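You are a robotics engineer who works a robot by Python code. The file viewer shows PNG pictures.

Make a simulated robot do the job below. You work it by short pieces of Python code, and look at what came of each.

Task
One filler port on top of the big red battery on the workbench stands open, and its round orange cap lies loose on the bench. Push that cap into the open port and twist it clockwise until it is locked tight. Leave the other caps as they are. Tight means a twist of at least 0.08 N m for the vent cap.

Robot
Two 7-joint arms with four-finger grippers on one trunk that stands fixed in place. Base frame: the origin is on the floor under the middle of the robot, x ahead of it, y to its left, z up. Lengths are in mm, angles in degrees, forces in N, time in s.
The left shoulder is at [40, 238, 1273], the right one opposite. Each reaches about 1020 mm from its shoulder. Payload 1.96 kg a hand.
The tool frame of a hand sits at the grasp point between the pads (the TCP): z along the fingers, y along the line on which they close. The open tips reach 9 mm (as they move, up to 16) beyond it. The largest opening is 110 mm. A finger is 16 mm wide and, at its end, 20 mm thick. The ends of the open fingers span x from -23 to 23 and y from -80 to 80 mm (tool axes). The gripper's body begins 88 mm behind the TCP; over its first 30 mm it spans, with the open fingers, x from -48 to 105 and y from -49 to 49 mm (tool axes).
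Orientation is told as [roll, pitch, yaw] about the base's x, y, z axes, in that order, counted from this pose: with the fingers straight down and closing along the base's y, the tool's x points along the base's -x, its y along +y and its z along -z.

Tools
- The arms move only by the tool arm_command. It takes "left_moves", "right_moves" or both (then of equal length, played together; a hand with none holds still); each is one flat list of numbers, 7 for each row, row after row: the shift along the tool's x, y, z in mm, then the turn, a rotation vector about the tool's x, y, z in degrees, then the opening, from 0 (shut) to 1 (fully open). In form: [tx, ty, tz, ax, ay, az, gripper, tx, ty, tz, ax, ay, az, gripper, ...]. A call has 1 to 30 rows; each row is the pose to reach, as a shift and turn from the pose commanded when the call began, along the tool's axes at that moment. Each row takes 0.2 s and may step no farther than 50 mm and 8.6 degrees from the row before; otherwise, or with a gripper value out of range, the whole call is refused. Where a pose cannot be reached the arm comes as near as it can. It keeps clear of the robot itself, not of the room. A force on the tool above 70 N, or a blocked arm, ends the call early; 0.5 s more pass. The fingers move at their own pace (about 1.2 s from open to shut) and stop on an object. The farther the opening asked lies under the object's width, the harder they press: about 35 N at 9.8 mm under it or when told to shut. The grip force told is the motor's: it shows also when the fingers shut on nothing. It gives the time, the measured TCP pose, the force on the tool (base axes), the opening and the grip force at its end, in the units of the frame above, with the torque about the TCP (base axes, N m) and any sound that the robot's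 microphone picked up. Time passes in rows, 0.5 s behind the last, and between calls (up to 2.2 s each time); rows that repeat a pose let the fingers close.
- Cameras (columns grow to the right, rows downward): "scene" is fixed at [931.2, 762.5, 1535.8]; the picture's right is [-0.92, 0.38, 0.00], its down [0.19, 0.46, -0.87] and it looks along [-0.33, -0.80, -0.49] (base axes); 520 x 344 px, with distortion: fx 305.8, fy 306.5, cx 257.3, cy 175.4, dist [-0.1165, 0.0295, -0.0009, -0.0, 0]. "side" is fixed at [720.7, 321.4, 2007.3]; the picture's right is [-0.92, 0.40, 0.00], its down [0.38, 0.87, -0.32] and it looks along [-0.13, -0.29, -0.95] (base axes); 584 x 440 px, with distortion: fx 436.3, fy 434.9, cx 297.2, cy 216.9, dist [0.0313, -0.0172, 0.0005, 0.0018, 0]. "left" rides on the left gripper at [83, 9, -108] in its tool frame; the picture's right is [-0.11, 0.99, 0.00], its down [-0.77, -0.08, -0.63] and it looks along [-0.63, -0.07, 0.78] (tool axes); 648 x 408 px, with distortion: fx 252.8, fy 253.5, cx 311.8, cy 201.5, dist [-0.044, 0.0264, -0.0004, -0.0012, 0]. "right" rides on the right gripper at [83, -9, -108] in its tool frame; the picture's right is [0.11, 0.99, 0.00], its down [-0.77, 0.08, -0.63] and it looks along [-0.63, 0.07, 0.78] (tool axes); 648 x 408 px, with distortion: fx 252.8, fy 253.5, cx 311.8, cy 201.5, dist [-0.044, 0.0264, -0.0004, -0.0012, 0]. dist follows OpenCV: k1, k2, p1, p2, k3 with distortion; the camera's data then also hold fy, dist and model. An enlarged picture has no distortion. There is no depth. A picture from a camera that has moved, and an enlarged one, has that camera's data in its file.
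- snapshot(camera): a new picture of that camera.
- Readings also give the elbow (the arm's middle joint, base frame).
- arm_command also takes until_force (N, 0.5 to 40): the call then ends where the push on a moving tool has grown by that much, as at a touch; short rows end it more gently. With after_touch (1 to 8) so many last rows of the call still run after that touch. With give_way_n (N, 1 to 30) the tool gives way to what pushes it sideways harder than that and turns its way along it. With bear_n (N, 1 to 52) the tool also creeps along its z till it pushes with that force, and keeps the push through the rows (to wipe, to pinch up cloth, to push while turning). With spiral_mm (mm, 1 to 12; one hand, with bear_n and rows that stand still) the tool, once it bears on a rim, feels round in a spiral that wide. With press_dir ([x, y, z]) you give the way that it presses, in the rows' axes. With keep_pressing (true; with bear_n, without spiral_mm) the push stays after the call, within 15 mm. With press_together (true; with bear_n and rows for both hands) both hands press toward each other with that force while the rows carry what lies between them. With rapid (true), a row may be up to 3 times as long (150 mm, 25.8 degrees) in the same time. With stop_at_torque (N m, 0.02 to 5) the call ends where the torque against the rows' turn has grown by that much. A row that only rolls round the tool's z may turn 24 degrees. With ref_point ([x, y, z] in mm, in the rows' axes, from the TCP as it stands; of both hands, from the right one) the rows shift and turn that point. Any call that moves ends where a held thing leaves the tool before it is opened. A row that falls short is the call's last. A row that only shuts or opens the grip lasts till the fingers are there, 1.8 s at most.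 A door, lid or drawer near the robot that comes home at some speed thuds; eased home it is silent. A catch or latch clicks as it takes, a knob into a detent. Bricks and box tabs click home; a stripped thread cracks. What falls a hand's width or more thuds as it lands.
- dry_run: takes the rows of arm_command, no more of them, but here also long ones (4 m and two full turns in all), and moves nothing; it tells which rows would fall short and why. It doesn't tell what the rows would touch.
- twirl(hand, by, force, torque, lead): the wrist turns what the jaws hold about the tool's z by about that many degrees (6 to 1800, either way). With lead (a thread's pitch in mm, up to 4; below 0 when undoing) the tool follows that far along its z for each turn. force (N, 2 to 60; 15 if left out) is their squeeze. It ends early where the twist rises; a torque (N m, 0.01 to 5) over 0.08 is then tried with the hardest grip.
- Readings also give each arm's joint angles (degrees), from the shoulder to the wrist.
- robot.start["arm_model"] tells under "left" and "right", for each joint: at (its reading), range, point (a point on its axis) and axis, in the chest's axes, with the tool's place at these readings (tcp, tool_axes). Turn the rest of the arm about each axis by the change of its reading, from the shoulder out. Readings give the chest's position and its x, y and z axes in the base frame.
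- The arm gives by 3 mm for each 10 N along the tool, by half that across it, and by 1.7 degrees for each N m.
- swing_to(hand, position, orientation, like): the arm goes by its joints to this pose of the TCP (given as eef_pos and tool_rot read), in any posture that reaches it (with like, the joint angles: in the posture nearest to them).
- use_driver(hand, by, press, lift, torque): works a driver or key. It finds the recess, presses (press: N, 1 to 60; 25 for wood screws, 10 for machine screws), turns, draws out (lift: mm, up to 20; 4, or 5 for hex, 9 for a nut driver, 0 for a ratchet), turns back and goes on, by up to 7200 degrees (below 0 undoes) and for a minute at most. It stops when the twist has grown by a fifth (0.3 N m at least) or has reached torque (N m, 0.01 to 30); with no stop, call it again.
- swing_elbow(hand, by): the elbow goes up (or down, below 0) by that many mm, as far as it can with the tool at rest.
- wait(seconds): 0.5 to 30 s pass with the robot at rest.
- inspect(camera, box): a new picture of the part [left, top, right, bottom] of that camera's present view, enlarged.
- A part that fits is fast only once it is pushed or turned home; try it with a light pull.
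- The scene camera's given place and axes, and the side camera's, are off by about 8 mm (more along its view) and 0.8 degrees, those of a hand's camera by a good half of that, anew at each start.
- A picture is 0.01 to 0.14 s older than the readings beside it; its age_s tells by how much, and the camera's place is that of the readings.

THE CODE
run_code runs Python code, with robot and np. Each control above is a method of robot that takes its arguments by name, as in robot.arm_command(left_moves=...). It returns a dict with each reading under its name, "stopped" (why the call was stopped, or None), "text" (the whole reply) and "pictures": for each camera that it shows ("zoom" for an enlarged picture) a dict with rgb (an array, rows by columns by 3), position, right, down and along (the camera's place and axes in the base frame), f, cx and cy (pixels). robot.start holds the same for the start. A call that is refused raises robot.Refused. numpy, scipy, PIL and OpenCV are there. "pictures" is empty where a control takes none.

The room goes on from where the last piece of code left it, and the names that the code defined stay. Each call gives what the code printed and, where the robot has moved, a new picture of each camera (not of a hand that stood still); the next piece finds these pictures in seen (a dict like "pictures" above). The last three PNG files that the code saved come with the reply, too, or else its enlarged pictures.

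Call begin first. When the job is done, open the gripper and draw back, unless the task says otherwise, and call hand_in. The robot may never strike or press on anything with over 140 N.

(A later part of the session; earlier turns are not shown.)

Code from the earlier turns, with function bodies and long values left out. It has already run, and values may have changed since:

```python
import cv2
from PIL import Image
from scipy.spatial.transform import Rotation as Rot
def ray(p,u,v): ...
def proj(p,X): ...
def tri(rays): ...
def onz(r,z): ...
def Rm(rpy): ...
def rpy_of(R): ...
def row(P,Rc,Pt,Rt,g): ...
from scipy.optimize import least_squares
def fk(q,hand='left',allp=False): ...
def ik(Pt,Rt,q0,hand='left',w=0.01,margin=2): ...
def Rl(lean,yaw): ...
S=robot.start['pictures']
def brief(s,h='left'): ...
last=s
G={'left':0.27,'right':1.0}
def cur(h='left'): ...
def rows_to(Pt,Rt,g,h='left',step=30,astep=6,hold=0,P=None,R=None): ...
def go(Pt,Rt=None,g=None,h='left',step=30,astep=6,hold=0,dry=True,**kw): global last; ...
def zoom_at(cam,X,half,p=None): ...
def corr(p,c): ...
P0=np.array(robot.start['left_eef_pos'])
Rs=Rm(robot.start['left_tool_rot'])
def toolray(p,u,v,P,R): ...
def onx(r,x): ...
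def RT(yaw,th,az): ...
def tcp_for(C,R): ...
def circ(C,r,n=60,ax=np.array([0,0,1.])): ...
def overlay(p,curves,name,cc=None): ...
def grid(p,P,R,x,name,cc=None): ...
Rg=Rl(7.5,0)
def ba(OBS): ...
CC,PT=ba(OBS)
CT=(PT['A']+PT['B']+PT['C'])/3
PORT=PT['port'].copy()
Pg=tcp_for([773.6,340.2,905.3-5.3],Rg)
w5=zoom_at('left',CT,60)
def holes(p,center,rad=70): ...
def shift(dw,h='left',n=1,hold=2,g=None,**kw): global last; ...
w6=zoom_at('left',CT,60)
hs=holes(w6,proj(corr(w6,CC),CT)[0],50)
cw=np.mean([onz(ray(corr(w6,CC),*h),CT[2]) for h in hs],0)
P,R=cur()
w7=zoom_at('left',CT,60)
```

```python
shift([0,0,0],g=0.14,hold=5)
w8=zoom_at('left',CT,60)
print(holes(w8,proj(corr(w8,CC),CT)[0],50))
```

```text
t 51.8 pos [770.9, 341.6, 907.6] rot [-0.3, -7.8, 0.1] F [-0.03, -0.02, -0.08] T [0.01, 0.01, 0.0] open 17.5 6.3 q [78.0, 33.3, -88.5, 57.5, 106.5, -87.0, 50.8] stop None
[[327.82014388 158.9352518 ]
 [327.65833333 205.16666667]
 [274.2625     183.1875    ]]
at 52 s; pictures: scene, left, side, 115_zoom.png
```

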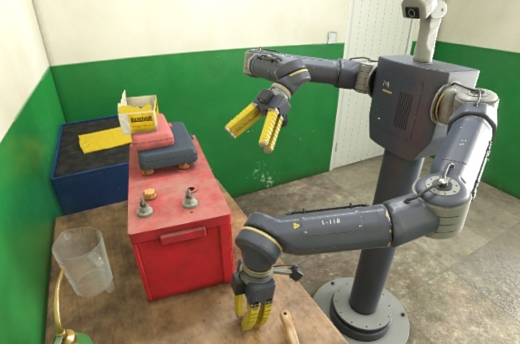

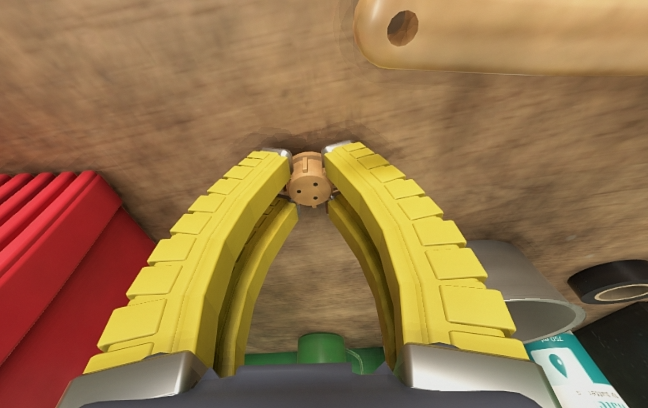

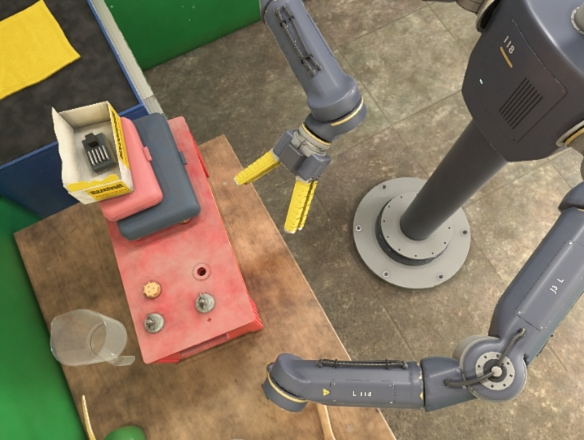

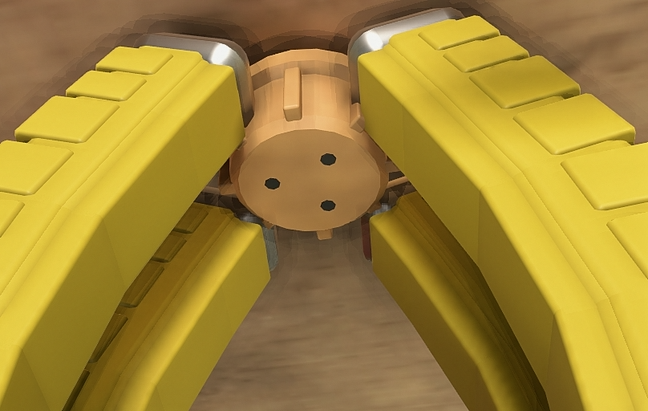

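```python
shift([0,0,0],g=0.10,hold=5)
w9=zoom_at('left',CT,60)
print(holes(w9,proj(corr(w9,CC),CT)[0],50))
```

```text
t 53.6 pos [770.9, 341.6, 907.8] rot [-0.3, -7.8, 0.1] F [-0.02, 0.08, 0.26] T [-0.01, 0.02, -0.04] open 16.1 14.8 q [78.0, 33.3, -88.5, 57.5, 106.5, -87.0, 50.8] stop None
[[328.37588652 158.36170213]
 [327.59663866 204.85714286]
 [274.51162791 182.6627907 ]]
at 54 s; pictures: scene, side, 119_zoom.png
```

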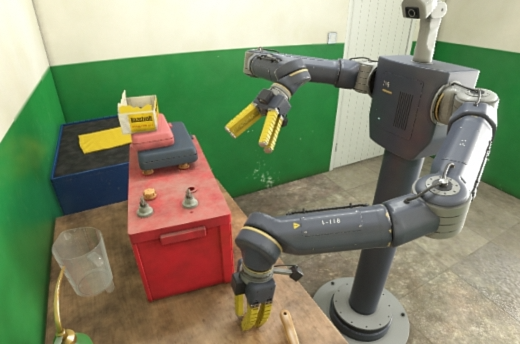

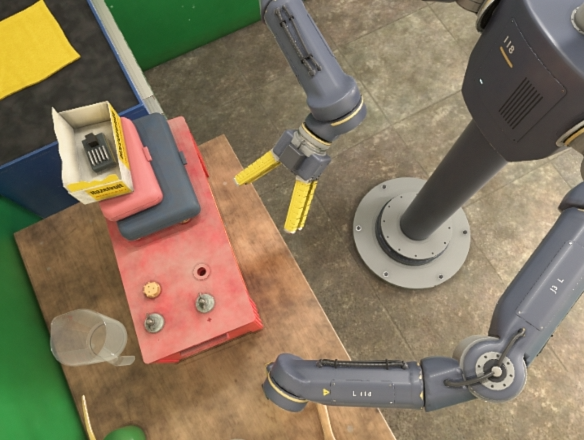

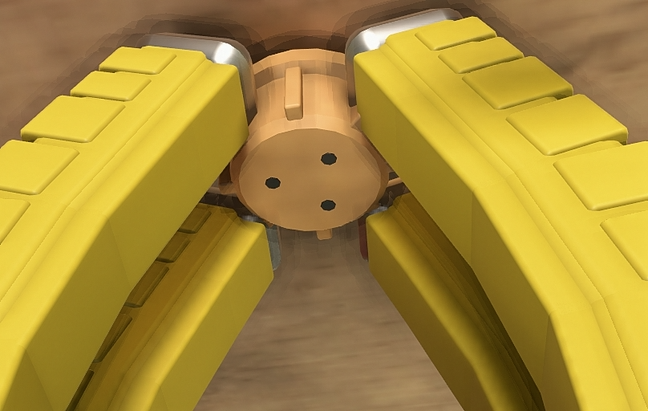

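```python
P,R=cur()
hs=holes(w9,proj(corr(w9,CC),CT)[0],50)
cw=np.mean([onz(ray(corr(w9,CC),*h),CT[2]) for h in hs],0)
CAPT=R.T@(cw-P); CAPAX=R.T@np.array([0,0,1.]); print(CAPT,CAPAX)
shift([0,0,30],n=5)
box9=None
P,R=cur()
w10=zoom_at('left',P+R@CAPT,60)
print(holes(w10,proj(corr(w10,CC),P+R@CAPT)[0],50), w10['cx'],w10['cy'],w9['cx'],w9['cy'])
```

```text
[-2.25023797 -2.10547218  2.81613691] [-0.13571557 -0.00518752 -0.99073426]
t 55.1 pos [771.9, 343.5, 936.8] rot [-0.3, -7.8, 0.1] F [-0.12, 0.2, -0.11] T [0.02, 0.0, 0.01] open 16.1 14.5 q [80.3, 34.1, -88.2, 59.3, 108.4, -90.1, 52.6] stop None
[[342.03597122 161.79136691]
 [286.16541353 185.92481203]
 [341.42975207 208.16528926]] 329.6 220.5 315.8 217.1
at 55 s; pictures: scene, left, side, 123_zoom.png
```

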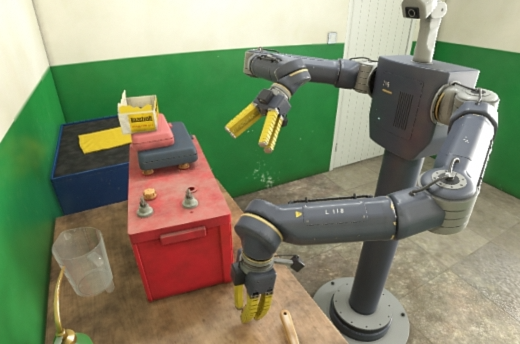

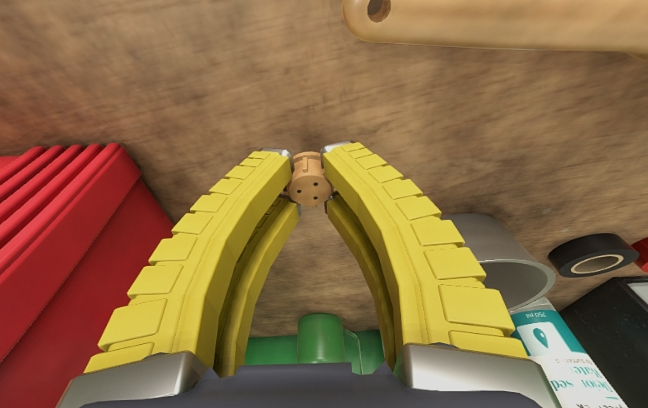

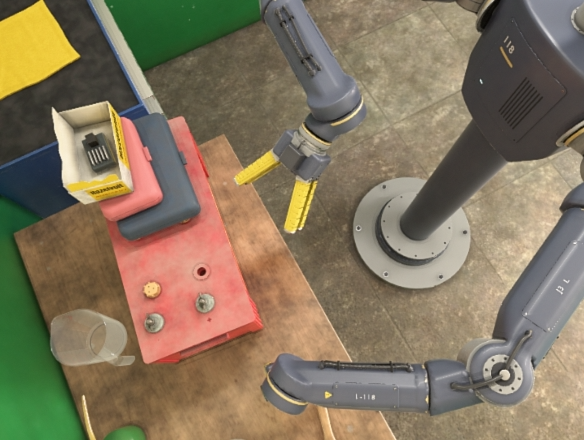

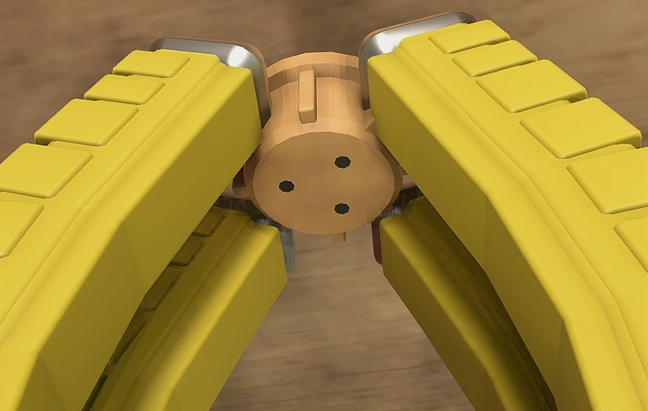

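```python
print(R.T@(w10['position']-P))
go([765,340,1205],Rg,step=25)
go([775,100,1200],Rl(7.8,22),step=25,hold=2)
P,R=cur()
f2=zoom_at('right',P+R@[0,0,12],34)
ax=R@CAPAX; top=P+R@CAPT
overlay(f2,[(circ(top,11.5,ax=ax),(0,0,255)),(circ(top-15*ax,15.5,ax=ax),(0,255,0)),(circ(top-24*ax,9,ax=ax),(255,0,0))],'o1.png')
Image.fromarray(f2['rgb']).save('o2.png')
```

```text
[  82.9390721     7.60868579 -106.98690677]
t 57.8 pos [764.9, 334.7, 1205.4] rot [0.5, -7.4, 0.0] F [0.1, -0.3, 0.4] T [0.0, 0.01, -0.02] open 16.1 14.5 q [102.9, 33.0, -90.1, 58.5, 131.2, -116.9, 64.7] stop None
    ["left joints allow a turn about the tool's z of: [260.0, -130.0]"]
t 60.3 pos [777.1, 102.4, 1201.9] rot [-0.2, -7.9, 21.7] F [-0.02, -0.23, -0.11] T [0.03, -0.03, -0.05] open 16.1 14.5 q [105.0, 10.6, -97.1, 51.0, 134.2, -112.4, 98.2] stop None
    ["left joints allow a turn about the tool's z of: [290.0, -90.0]"]
at 60 s; pictures: scene, left, side, o1.png, o2.png
```

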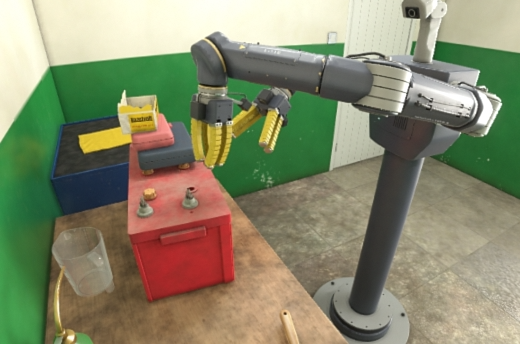

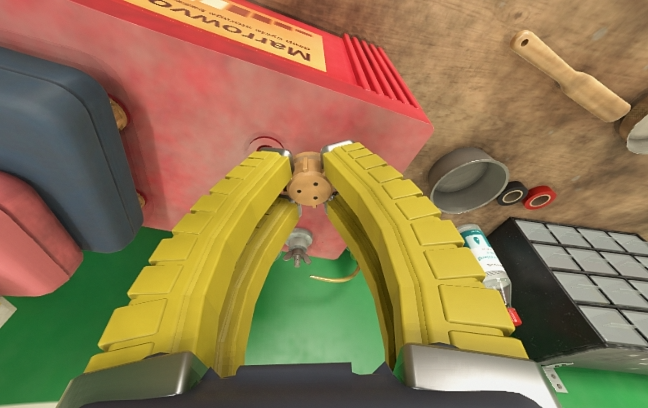

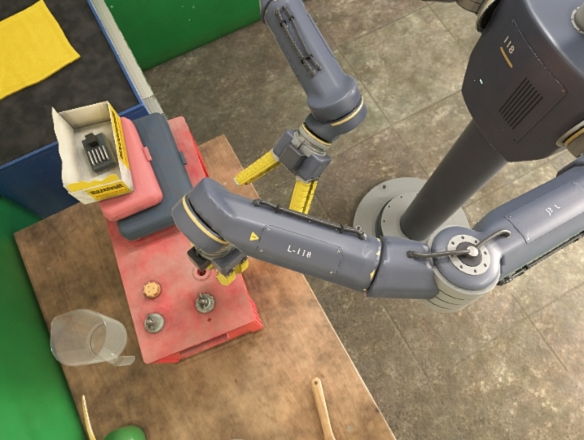

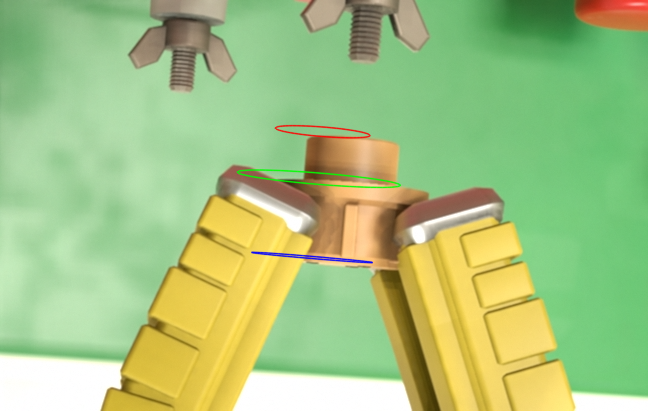

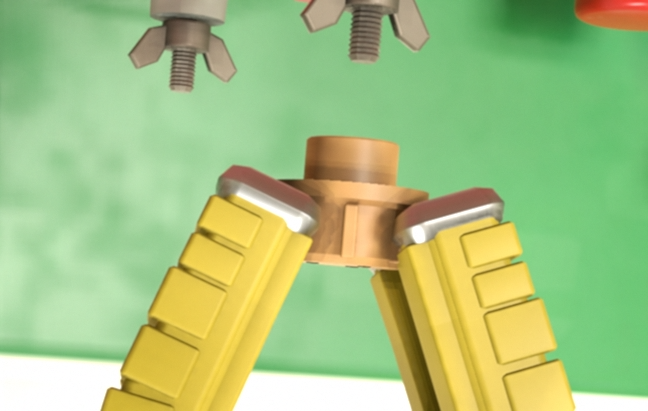

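```python
def B_(p): return np.array([p['right'],p['down'],p['along']]).T
print('start',Rs.T@(S['left']['position']-P0))
p=robot.snapshot(camera='left'); print(p.keys()); 
pp=p['pictures']['left']; P,R=cur(); print('now',R.T@(pp['position']-P), np.round(Rot.from_matrix((R.T@B_(pp))@(Rs.T@B_(S['left'])).T).as_rotvec(degrees=True),2))
last=robot.wait(seconds=0.5); brief(last); P,R=cur(); print('now',R.T@(pp['position']-P))
# cap in camera frame (nominal pose)
capc=B_(w9).T@(cw-w9['position']); axc=B_(w9).T@np.array([0,0,1.])
def cap_now():
    pp=robot.snapshot(camera='left')['pictures']['left']
    return pp['position']+B_(pp)@capc, B_(pp)@axc
print(cap_now(), R.T@(cap_now()[0]-P))
go([680,15,1135],Rl(51,22),h='right',step=20)
g1=zoom_at('right',PORT+[0,0,15],34)
overlay(g1,[(circ(PORT,9.5),(0,0,255)),(circ(PORT,16.6),(0,255,0)),(circ(PT['post'],3),(0,255,0)),(circ(PT['cap2'],11.5),(0,255,0))],'o1.png')
```

```text
start [  84.08085028   10.41563676 -106.03539563]
dict_keys(['stopped', 'text', 'taken', 'pictures'])
now [  83.84632823    9.44557706 -106.56891815] [-0.1   0.15  0.02]
t 60.8 pos [777.0, 100.1, 1200.0] rot [-0.2, -7.7, 21.8] F [0.17, 0.11, -0.18] T [-0.02, -0.01, 0.01] open 16.1 14.2 q [105.0, 10.6, -97.2, 51.1, 134.2, -112.4, 98.5] stop None
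now [  83.00753777   11.70933821 -108.03716987]
(array([ 778.17715101,  102.18759358, 1198.58707632]), array([0.00111905, 0.00141108, 0.99996919])) [-1.6620754   1.50689721  1.64525104]
t 62.0 pos [677.7, 14.4, 1133.8] rot [0.0, -50.8, 22.0] F [0.2, 0.0, 0.1] T [-0.03, 0.02, -0.01] open 110.0 0.0 q [89.5, 24.5, -88.6, 110.2, -161.5, 83.9, -132.6] stop None
    ["right joints allow a turn about the tool's z of: [310.0, -110.0]"]
at 62 s; pictures: scene, right, side, o1.png
```

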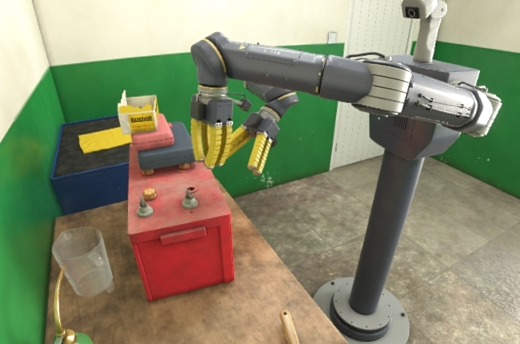

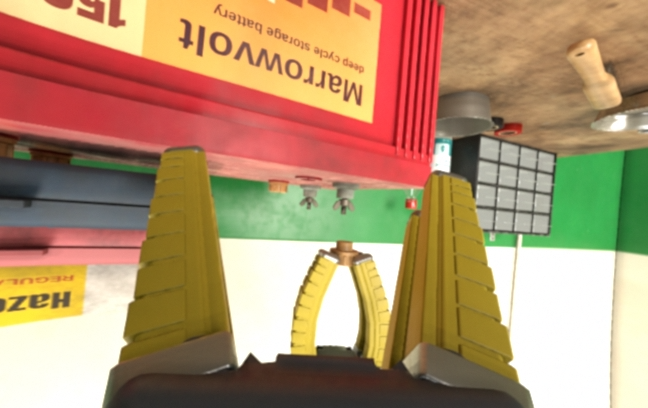

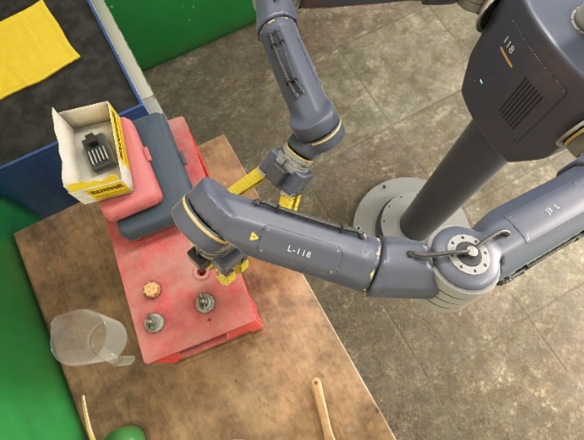

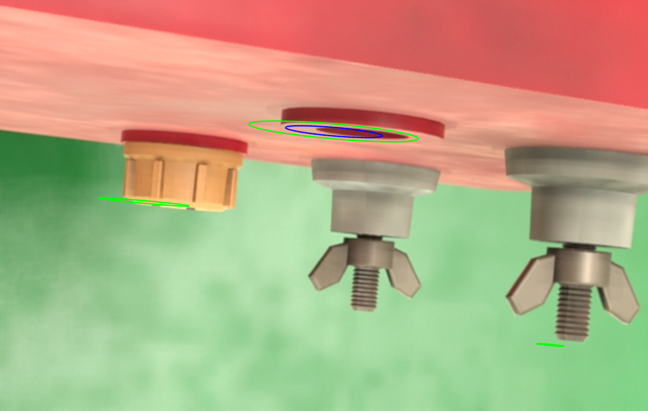

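```python
Ri=Rl(7.8,5)
CAPT0=np.array([-1.3,0,2.2])
def tcp_cap(top,R): return np.array(top,float)-R@CAPT0
go(tcp_cap([780,68,1160],Ri),Ri,step=15)
go(tcp_cap([827,72,PORT[2]+34],Ri),Ri,step=10,hold=2,until_force=4)
top,ax=cap_now(); print(top,ax,top-PORT)
g2=zoom_at('right',PORT+[0,0,15],34)
g3=zoom_at('scene',PORT+[0,0,15],29)
g4=zoom_at('left',PORT+[0,0,15],50)
```

```text
t 63.3 pos [777.5, 70.4, 1162.3] rot [0.0, -7.7, 5.2] F [0.5, -0.2, -0.1] T [-0.02, -0.01, 0.0] open 16.1 14.6 q [100.5, 9.2, -93.2, 52.1, 128.7, -109.6, 83.3] stop None
    ["left joints allow a turn about the tool's z of: [280.0, -110.0]"]
t 65.9 pos [825.7, 71.6, 1146.6] rot [0.3, -8.3, 5.2] F [0.39, 0.06, -0.15] T [0.0, 0.0, -0.02] open 16.1 14.2 q [97.7, -0.3, -90.9, 28.4, 124.7, -108.9, 68.8] stop None
    ["left joints allow a turn about the tool's z of: [240.0, -110.0]"]
[ 828.51317608   71.03748815 1146.2213392 ] [-0.00776713 -0.00677425  0.99985918] [ 1.30716337 -3.40728201 35.35750387]
at 66 s; pictures: scene, left, side, 147_zoom.png, 149_zoom.png, 151_zoom.png
```

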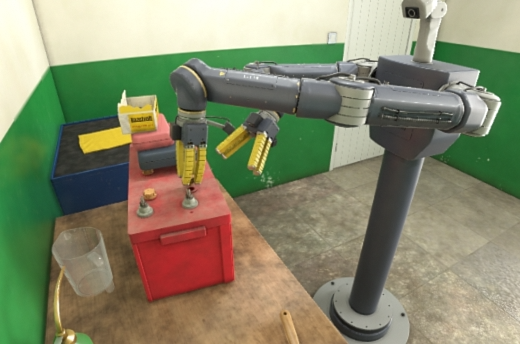

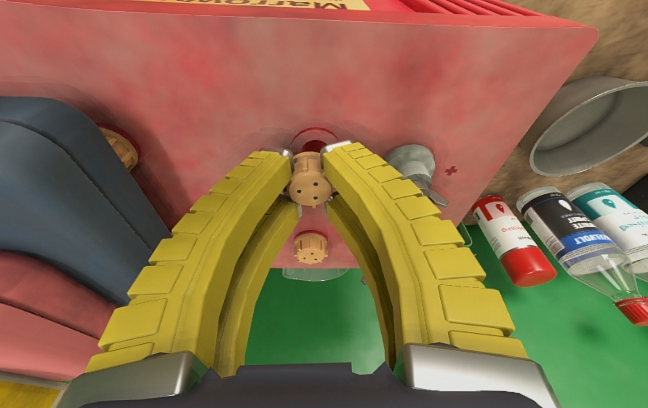

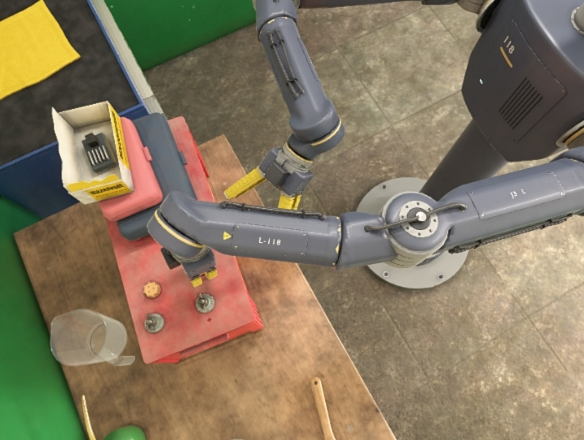

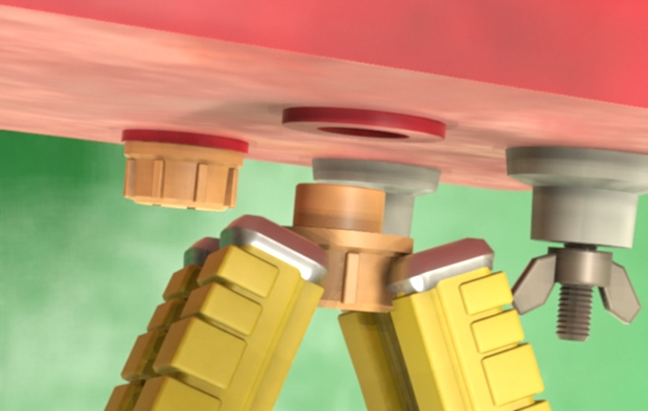

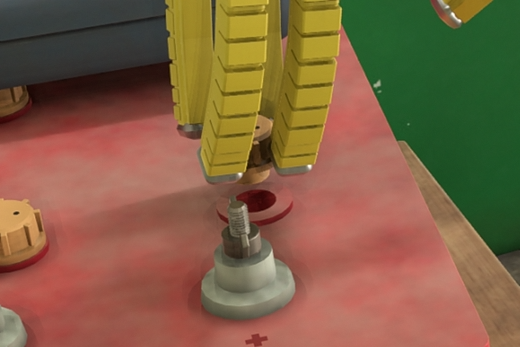

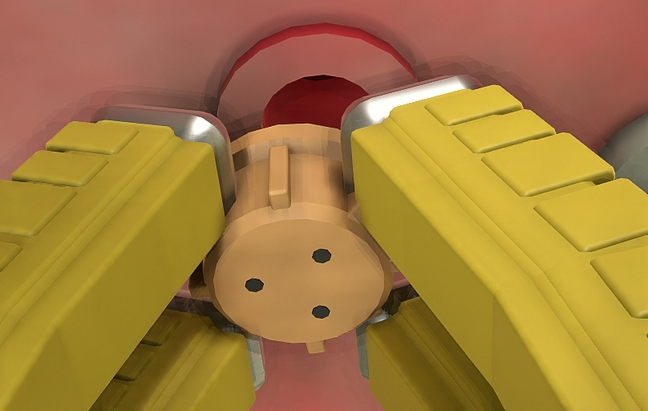

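```python
shift([-1.0,3.4,-8],n=3,until_force=4)
top,ax=cap_now(); print(top,ax,top-PORT)
def look3():
    g2=zoom_at('right',PORT+[0,0,15],34)
    g3=zoom_at('scene',PORT+[0,0,15],29)
    g4=zoom_at('left',PORT+[0,0,15],50)
    return g2,g3,g4
g2,g3,g4=look3()
```

```text
t 67.1 pos [823.9, 74.1, 1138.7] rot [0.3, -8.3, 5.2] F [-0.11, -0.3, -0.33] T [-0.03, 0.0, 0.01] open 16.1 14.3 q [97.2, 1.2, -91.0, 31.3, 124.2, -108.2, 69.9] stop None
[ 826.04609813   72.99713338 1137.23216003] [-0.00499854 -0.00722575  0.9999864 ] [-1.15991457 -1.44763677 26.3683247 ]
at 67 s; pictures: scene, left, side, 156_zoom.png, 158_zoom.png, 160_zoom.png
```

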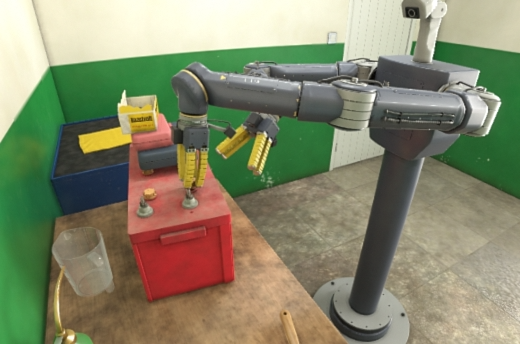

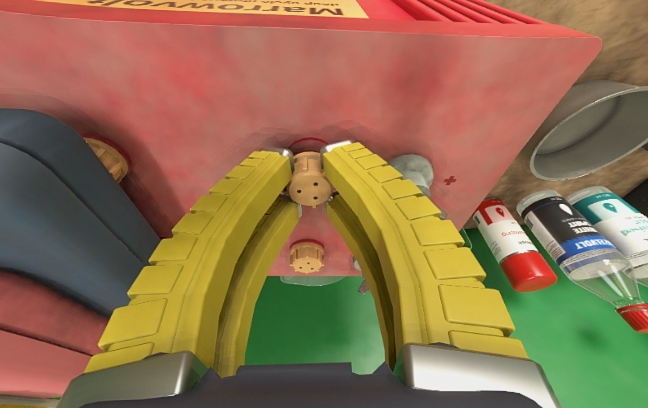

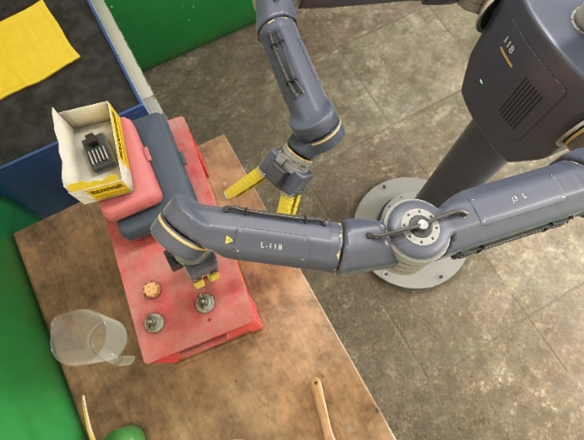

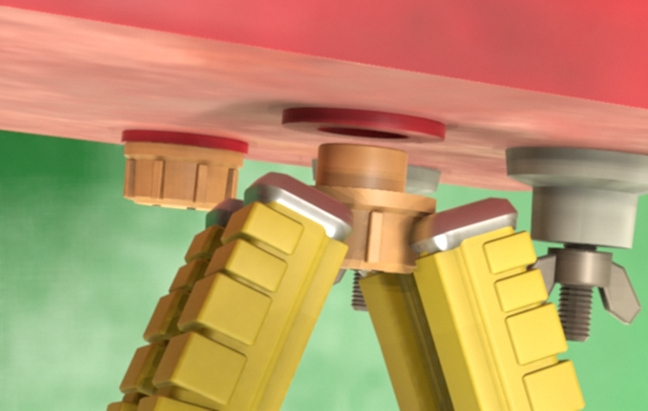

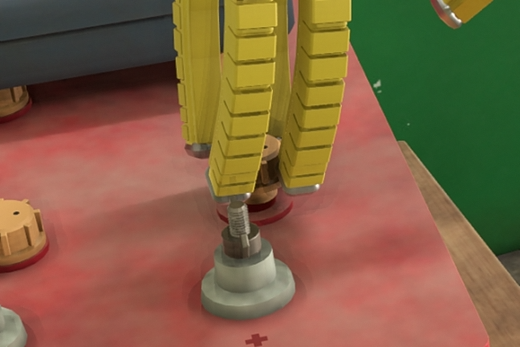

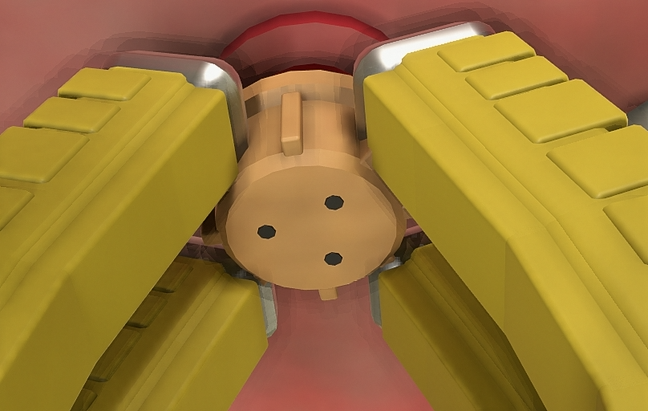

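```python
pc=corr(g4,CC)
hs=holes(g4,(311,230),60)
ctop=np.mean([onz(ray(pc,*h),PORT[2]+26.6) for h in hs],0); print(hs,ctop)
pts=[onz(ray(pc,*a),PORT[2]) for a in [(310,23),(260,38),(234,58),(355,30)]]
def fitc(pts,r,c0):
    return least_squares(lambda c:[np.linalg.norm(p[:2]-c)-r for p in pts],c0[:2]).x
pf=fitc(pts,16.5,PORT); print('port from rim',pf,'offset',ctop[:2]-pf)
Pp=np.r_[pf,PORT[2]]
overlay(g4,[(circ(Pp,9.5),(0,0,255)),(circ(Pp,16.5),(0,255,0)),(circ(Pp-[0,0,2.7],16.5),(0,255,255)),(circ(ctop,11.5),(255,0,255)),(circ(ctop-[0,0,15],15.3),(255,255,255))],'o1.png',CC)
Image.fromarray(cv2.resize(g3['rgb'][120:250,180:340],None,fx=4,fy=4,interpolation=cv2.INTER_CUBIC)).save('o2.png')
```

```text
[[333.75845411 202.07729469]
 [266.16145833 231.51041667]
 [332.83146067 258.35955056]] [ 825.85280778   72.90648986 1137.46383533]
port from rim [827.13152641  74.2675257 ] offset [-1.27871863 -1.36103584]
at 67 s; pictures: o1.png, o2.png
```

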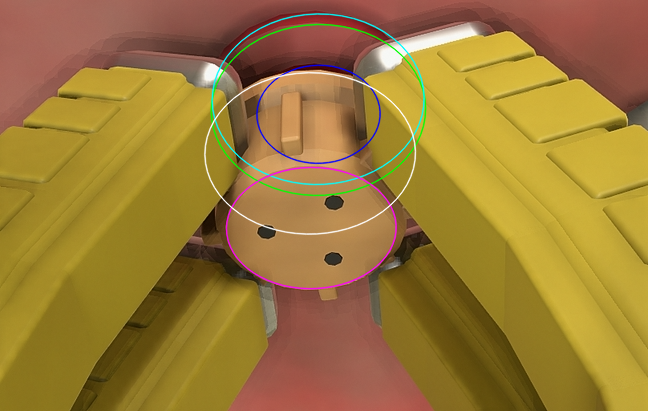

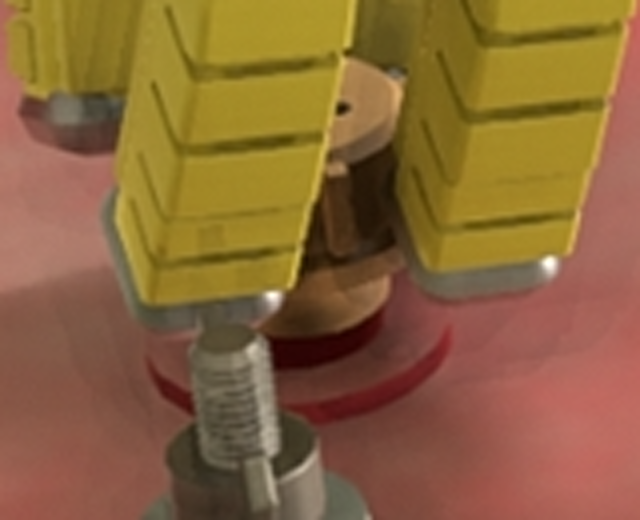

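```python
shift([1.3,0.5,-1],n=1)
top,ax=cap_now(); print(top-PORT)
shift([0,0,-6],n=6,until_force=4)
top,ax=cap_now(); print(top-PORT)
g2,g3,g4=look3()
```

```text
t 67.8 pos [825.9, 75.1, 1139.9] rot [0.1, -8.2, 5.3] F [0.07, 0.17, 0.11] T [0.03, -0.01, -0.01] open 16.1 14.4 q [97.1, 0.9, -90.9, 30.5, 124.0, -108.1, 69.3] stop None
[-0.34907214  0.7778413  25.7882174 ]
t 69.6 pos [825.2, 75.1, 1132.0] rot [0.0, -8.2, 4.7] F [-0.1, 0.5, -0.56] T [0.0, 0.01, -0.01] open 16.1 14.9 q [96.6, 1.0, -90.8, 30.8, 123.6, -107.6, 68.8] stop None
[-0.47370699 -0.06701705 19.75850827]
at 70 s; pictures: scene, left, side, 167_zoom.png, 169_zoom.png, 171_zoom.png
```

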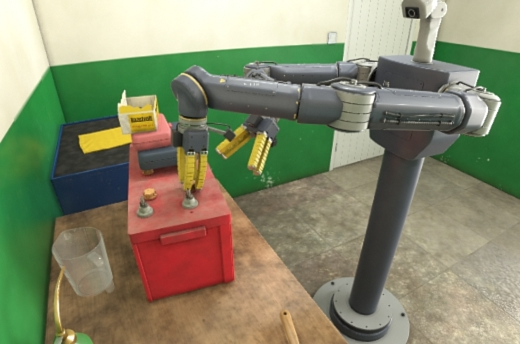

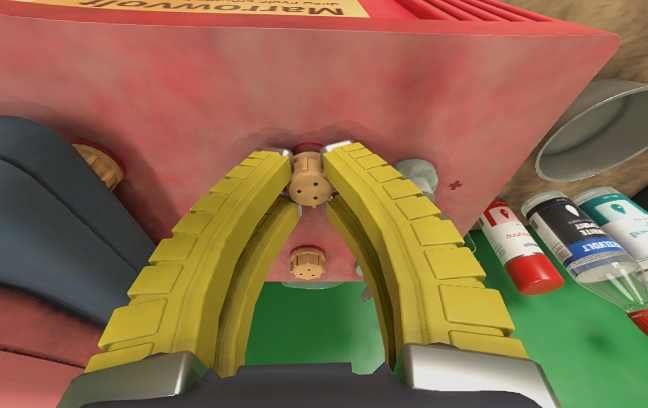

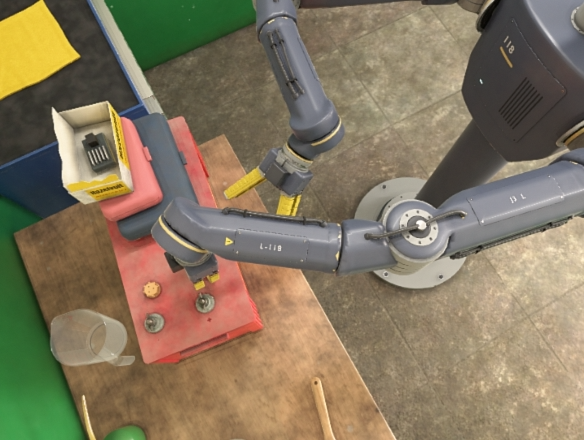

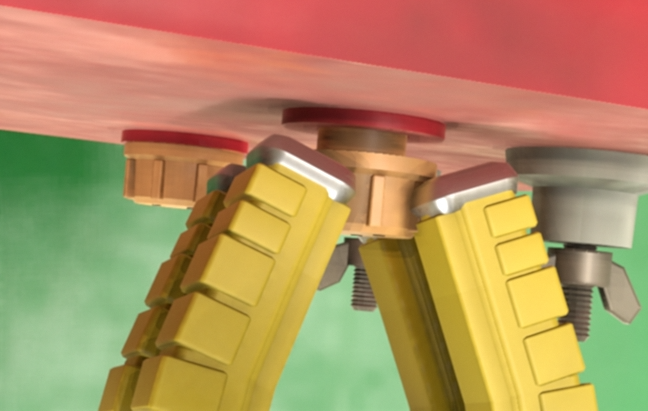

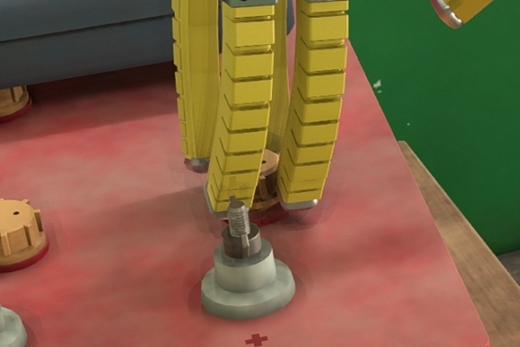

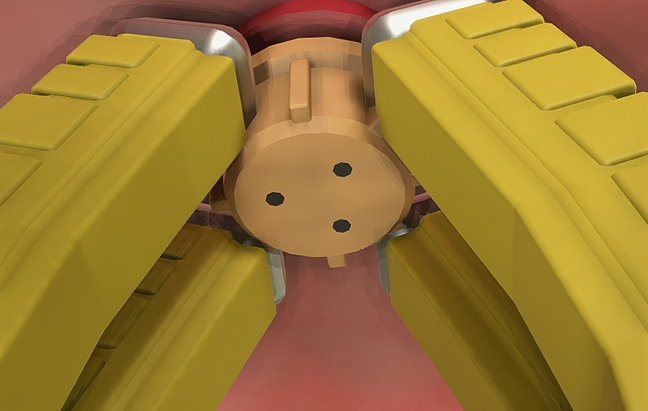

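```python
shift([0,0,-7],n=10,until_force=5)
print(last['text'])
top,ax=cap_now(); print(top-PORT)
last=robot.wait(seconds=1); brief(last)
g2,g3,g4=look3()
```

```text
t 72.0 pos [825.5, 75.4, 1129.7] rot [0.0, -8.2, 4.7] F [1.4, 0.4, 1.9] T [0.01, -0.01, -0.05] open 16.1 14.7 q [96.4, 1.0, -90.7, 30.7, 123.4, -107.5, 68.7] stop stopped in row 9 (left hand): the force on the tool changed by as much as was asked; the commanded pose now lies on the row's line, as far along as the tool got
    ["stopped in row 9 (left hand): the force on the tool changed by as much as was asked; the commanded pose now lies on the row's line, as far along as the tool got"]
t: 72.0
left_eef_pos: [825.5, 75.4, 1129.7]
left_tool_rot: [0.0, -8.2, 4.7]
left_wrist_force: [1.4, 0.4, 1.9]
left_ft_torque: [0.01, -0.01, -0.05]
left_opening: 16.1
left_grip_force: 14.7
left_joint angles: [96.4, 1.0, -90.7, 30.7, 123.4, -107.5, 68.7]
left_elbow: [481.0, 213.3, 1322.7]
right_eef_pos: [678.0, 14.4, 1133.8]
right_tool_rot: [0.0, -50.8, 22.0]
right_wrist_force: [-0.3, 0.4, 0.2]
right_ft_torque: [-0.01, -0.01, -0.02]
right_opening: 110.0
right_grip_force: 0.2
right_joint angles: [89.6, 24.5, -88.6, 110.2, -161.5, 83.8, -132.6]
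right_elbow: [457.7, -394.4, 1271.6]
left joints allow a turn about the tool's z of: [240.0, -110.0]
chest position: [-0.4, 0.4, 1273.4]
chest axes: [[1.0, 0.0001, 0.0], [-0.0001, 1.0, 0.0], [0.0, 0.0, 1.0]]
stopped in row 9 (left hand): the force on the tool changed by as much as was asked; the commanded pose now lies on the row's line, as far along as the tool got
[ 0.19671574 -0.4524346  17.32750048]
t 73.0 pos [825.5, 75.4, 1129.7] rot [0.0, -8.2, 4.7] F [0.27, 0.13, 0.8] T [-0.01, 0.0, -0.02] open 16.1 14.5 q [96.4, 1.0, -90.7, 30.7, 123.4, -107.5, 68.7] stop None
at 73 s; pictures: scene, side, 177_zoom.png, 179_zoom.png, 181_zoom.png
```

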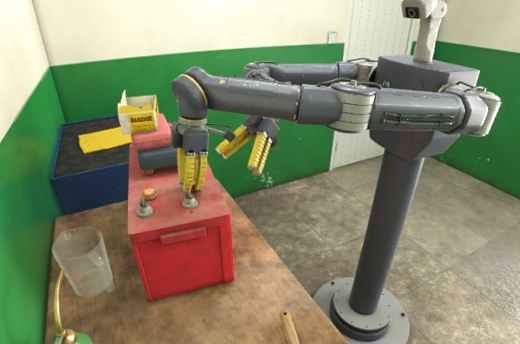

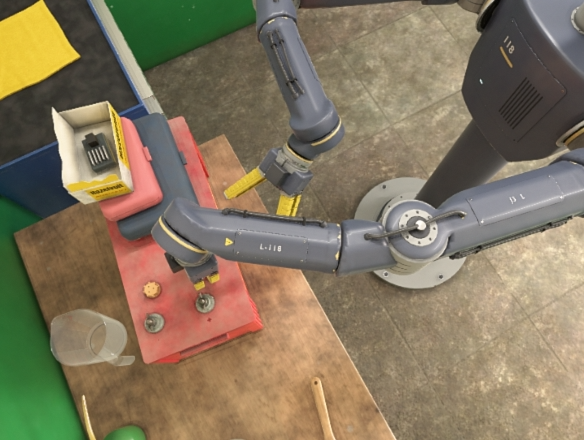

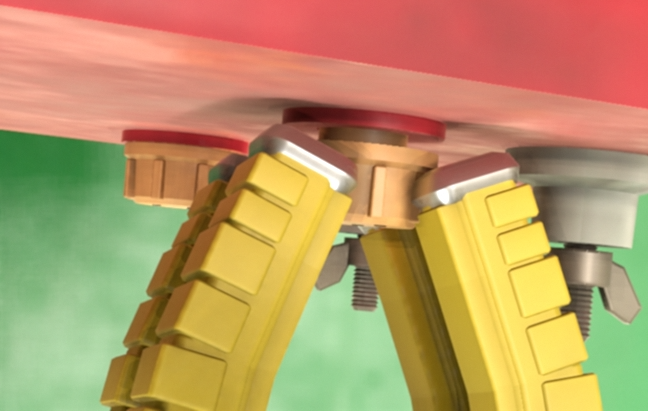

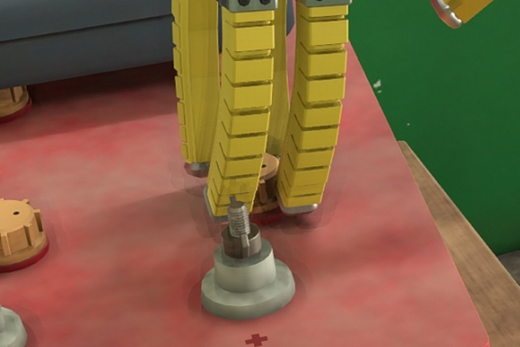

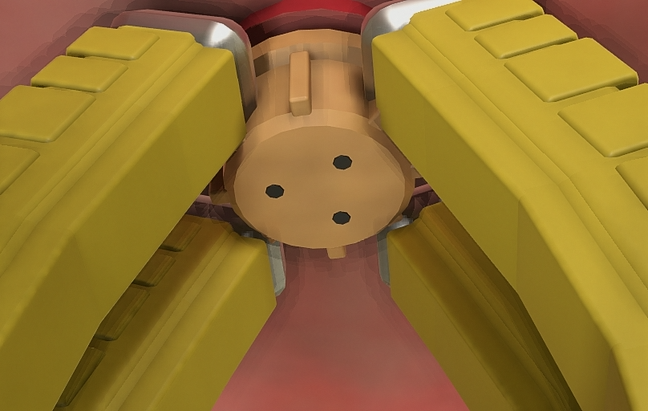

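```python
shift([0,0,-1.5],n=3,hold=5)
top,ax=cap_now(); print(top-PORT)
shift([0,0,-1.2],n=3,hold=5)
top,ax=cap_now(); print(top-PORT)
g2,g3,g4=look3()
```

```text
t 74.6 pos [825.5, 75.4, 1129.6] rot [0.0, -8.2, 4.7] F [0.6, -0.52, 3.93] T [0.0, 0.01, 0.0] open 16.5 14.7 q [96.4, 1.1, -90.7, 30.9, 123.3, -107.4, 68.7] stop None
[ 0.20922117 -0.42292931 17.25136333]
t 76.3 pos [825.5, 75.4, 1129.4] rot [0.1, -8.2, 4.7] F [0.67, -0.09, 5.52] T [-0.01, 0.03, 0.02] open 16.5 15.5 q [96.4, 1.1, -90.7, 30.9, 123.2, -107.3, 68.7] stop None
[ 0.16540033 -0.39514338 17.10632791]
at 76 s; pictures: scene, side, 188_zoom.png, 190_zoom.png, 192_zoom.png
```

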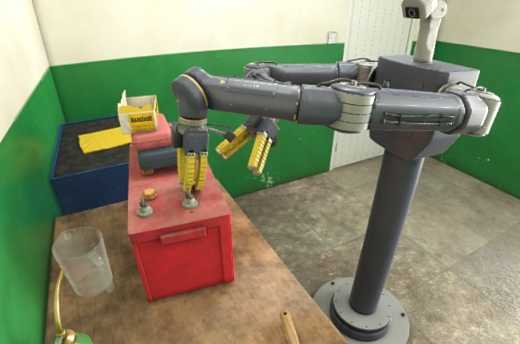

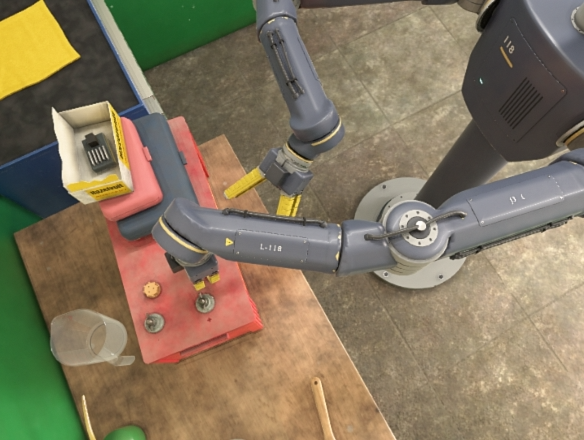

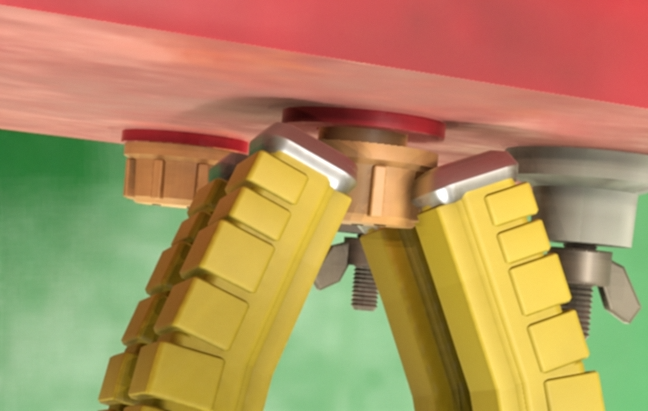

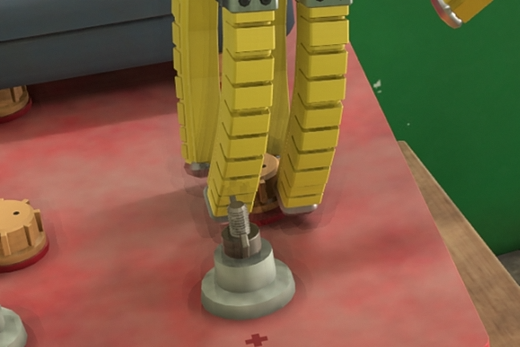

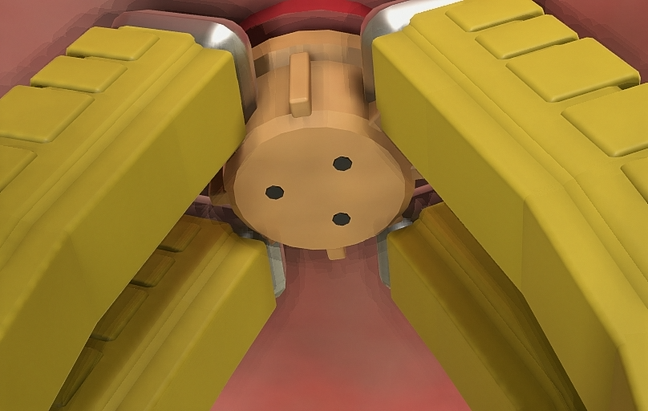

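```python
def extra(s): return [l for l in s['text'].split('\n') if not l.startswith(('t:','left_','right_','chest','left joints','right joints'))]
def twist(deg,dz=0,per=4,hold=2,g=None,**kw):
    # clockwise seen from above for deg>0, about the vertical through the cap
    global last
    P,R=cur(); dn=R.T@np.array([0,0,-1.])
    if g is None: g=G['left']
    G['left']=g
    n=int(np.ceil(abs(deg)/per)); rw=[]
    for i in list(range(1,n+1))+[n]*hold: rw+=list(-dn*dz*i/n)+list(dn*deg*i/n)+[g]
    rw=[float(x) for x in rw]; ref=[float(x) for x in CAPT0]
    try:
        d=robot.dry_run(left_moves=rw,ref_point=ref)
    except Exception as e:
        d=robot.dry_run(left_moves=rw)
    if 'short' in d['text']:
        print('DRY',d['text']); return None
    last=robot.arm_command(left_moves=rw,ref_point=ref,**kw); brief(last)
    if extra(last): print('   ',extra(last))
    return last
def ft(n=4):
    global last
    F=[];T=[]
    for i in range(n):
        last=robot.wait(seconds=0.5); F.append(last.get('left_mean force',last['left_wrist_force']));T.append(last['left_ft_torque'])
        if extra(last): print('   ',extra(last))
    F=np.mean(F,0);Ts=np.array(T);T=Ts.mean(0)
    P,R=cur(); r=(R@CAPT0)/1000
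    tz=T[2]-np.cross(r,F)[2]
    print('F',np.round(F,1),'T',np.round(T,3),'twist about cap',round(tz,3),'samples',Ts[:,2])
    return F,tz
ft()
for k in range(3):
    s=twist(15,stop_at_torque=0.12)
    if s is None: break
    ft(3); top,ax=cap_now(); print(top-PORT)
    if s['stopped']: break
g2,g3,g4=look3()
```

```text
F [ 0.5 -0.3  5.5] T [0.005 0.018 0.015] twist about cap 0.016 samples [0.02 0.03 0.01 0.  ]
t 79.6 pos [825.6, 75.6, 1129.3] rot [0.2, -8.2, -10.1] F [0.01, -0.73, 5.26] T [0.01, 0.03, 0.0] open 16.5 15.8 q [95.6, 2.2, -87.5, 32.0, 122.0, -107.4, 54.0] stop None
F [ 0.4 -0.9  5.4] T [0.01  0.007 0.01 ] twist about cap 0.011 samples [ 0.01  0.03 -0.01]
[-0.80714047 -0.72810295 17.22368062]
t 82.5 pos [825.9, 75.2, 1130.7] rot [0.1, -8.0, -25.1] F [1.22, -1.91, 5.8] T [-0.03, 0.01, 0.0] open 16.9 16.4 q [94.8, 2.2, -84.1, 30.6, 121.5, -108.3, 38.1] stop None
F [-0.4 -2.3  5.9] T [0.013 0.    0.027] twist about cap 0.03 samples [0.02 0.04 0.02]
[ 0.15311588 -0.96097995 16.20394454]
t 85.3 pos [825.9, 75.4, 1130.5] rot [-0.1, -8.3, -39.9] F [-0.18, -1.52, 5.07] T [-0.01, 0.01, 0.02] open 16.9 15.5 q [94.1, 2.0, -80.8, 29.0, 120.9, -109.4, 22.4] stop None
F [-0.4 -1.2  5. ] T [ 0.017  0.01  -0.003] twist about cap -0.001 samples [-0.02  0.02 -0.01]
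[-0.51556943  0.32716619 16.78880295]
at 87 s; pictures: scene, left, side, 217_zoom.png, 219_zoom.png, 221_zoom.png
```

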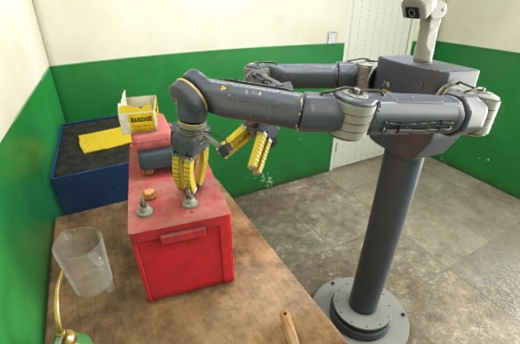

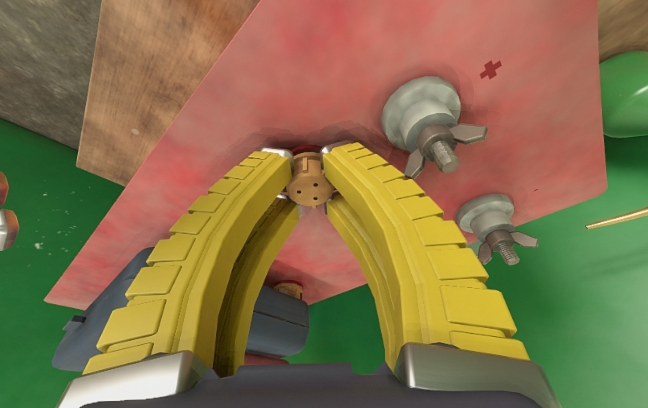

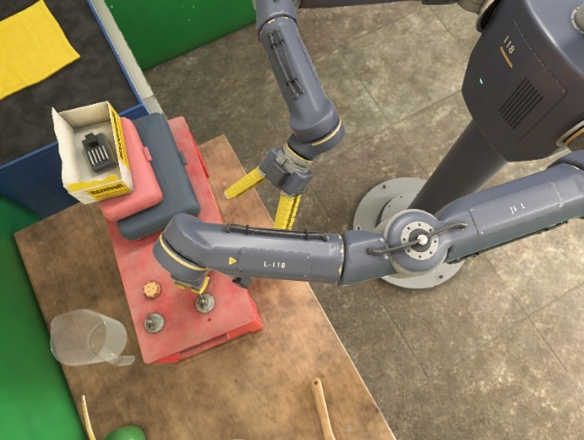

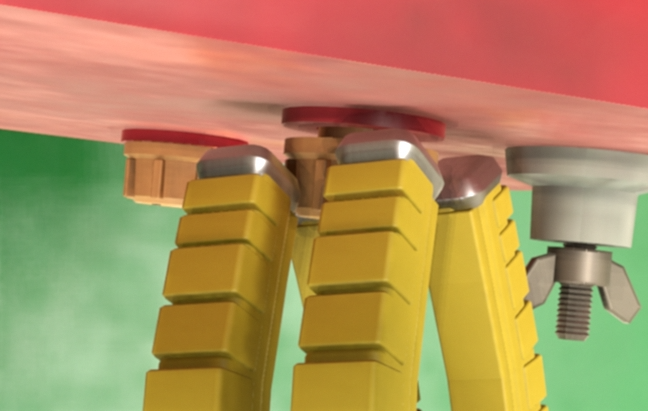

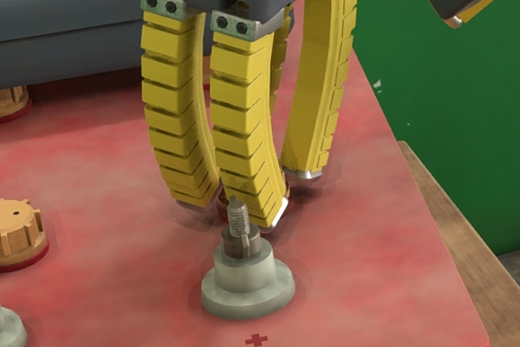

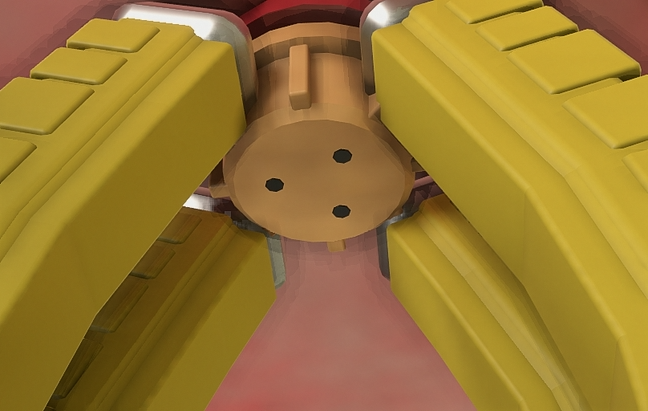

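```python
shift([0,0,1.5],n=2,hold=2)
shift([0,0,0],g=0.24,hold=4)
shift([0,0,10],n=3,hold=0)
s=twist(-58,per=6,until_force=4)
g2,g3,g4=look3()
```

```text
t 87.7 pos [825.9, 75.4, 1130.6] rot [-0.1, -8.3, -39.9] F [-0.14, -1.5, 3.23] T [0.03, 0.01, -0.01] open 16.6 15.4 q [94.1, 2.0, -80.8, 29.0, 120.9, -109.5, 22.4] stop None
t 89.3 pos [825.7, 76.1, 1127.5] rot [-0.1, -8.3, -39.9] F [-0.14, -0.48, 0.98] T [0.0, -0.01, 0.0] open 28.1 3.9 q [93.9, 2.2, -80.9, 29.3, 120.8, -109.3, 22.4] stop None
t 90.4 pos [825.3, 75.6, 1137.5] rot [-0.1, -8.3, -39.9] F [0.6, 0.5, -0.6] T [0.01, 0.0, -0.01] open 28.1 3.6 q [94.7, 1.8, -80.4, 28.4, 121.4, -110.5, 22.5] stop None
t 92.9 pos [825.5, 74.6, 1138.3] rot [-0.1, -8.4, 17.8] F [0.16, 0.34, -0.49] T [-0.01, 0.0, -0.01] open 28.1 4.0 q [96.9, -0.6, -90.4, 28.1, 123.1, -109.7, 81.6] stop None
at 93 s; pictures: scene, left, side, 229_zoom.png, 231_zoom.png, 233_zoom.png
```

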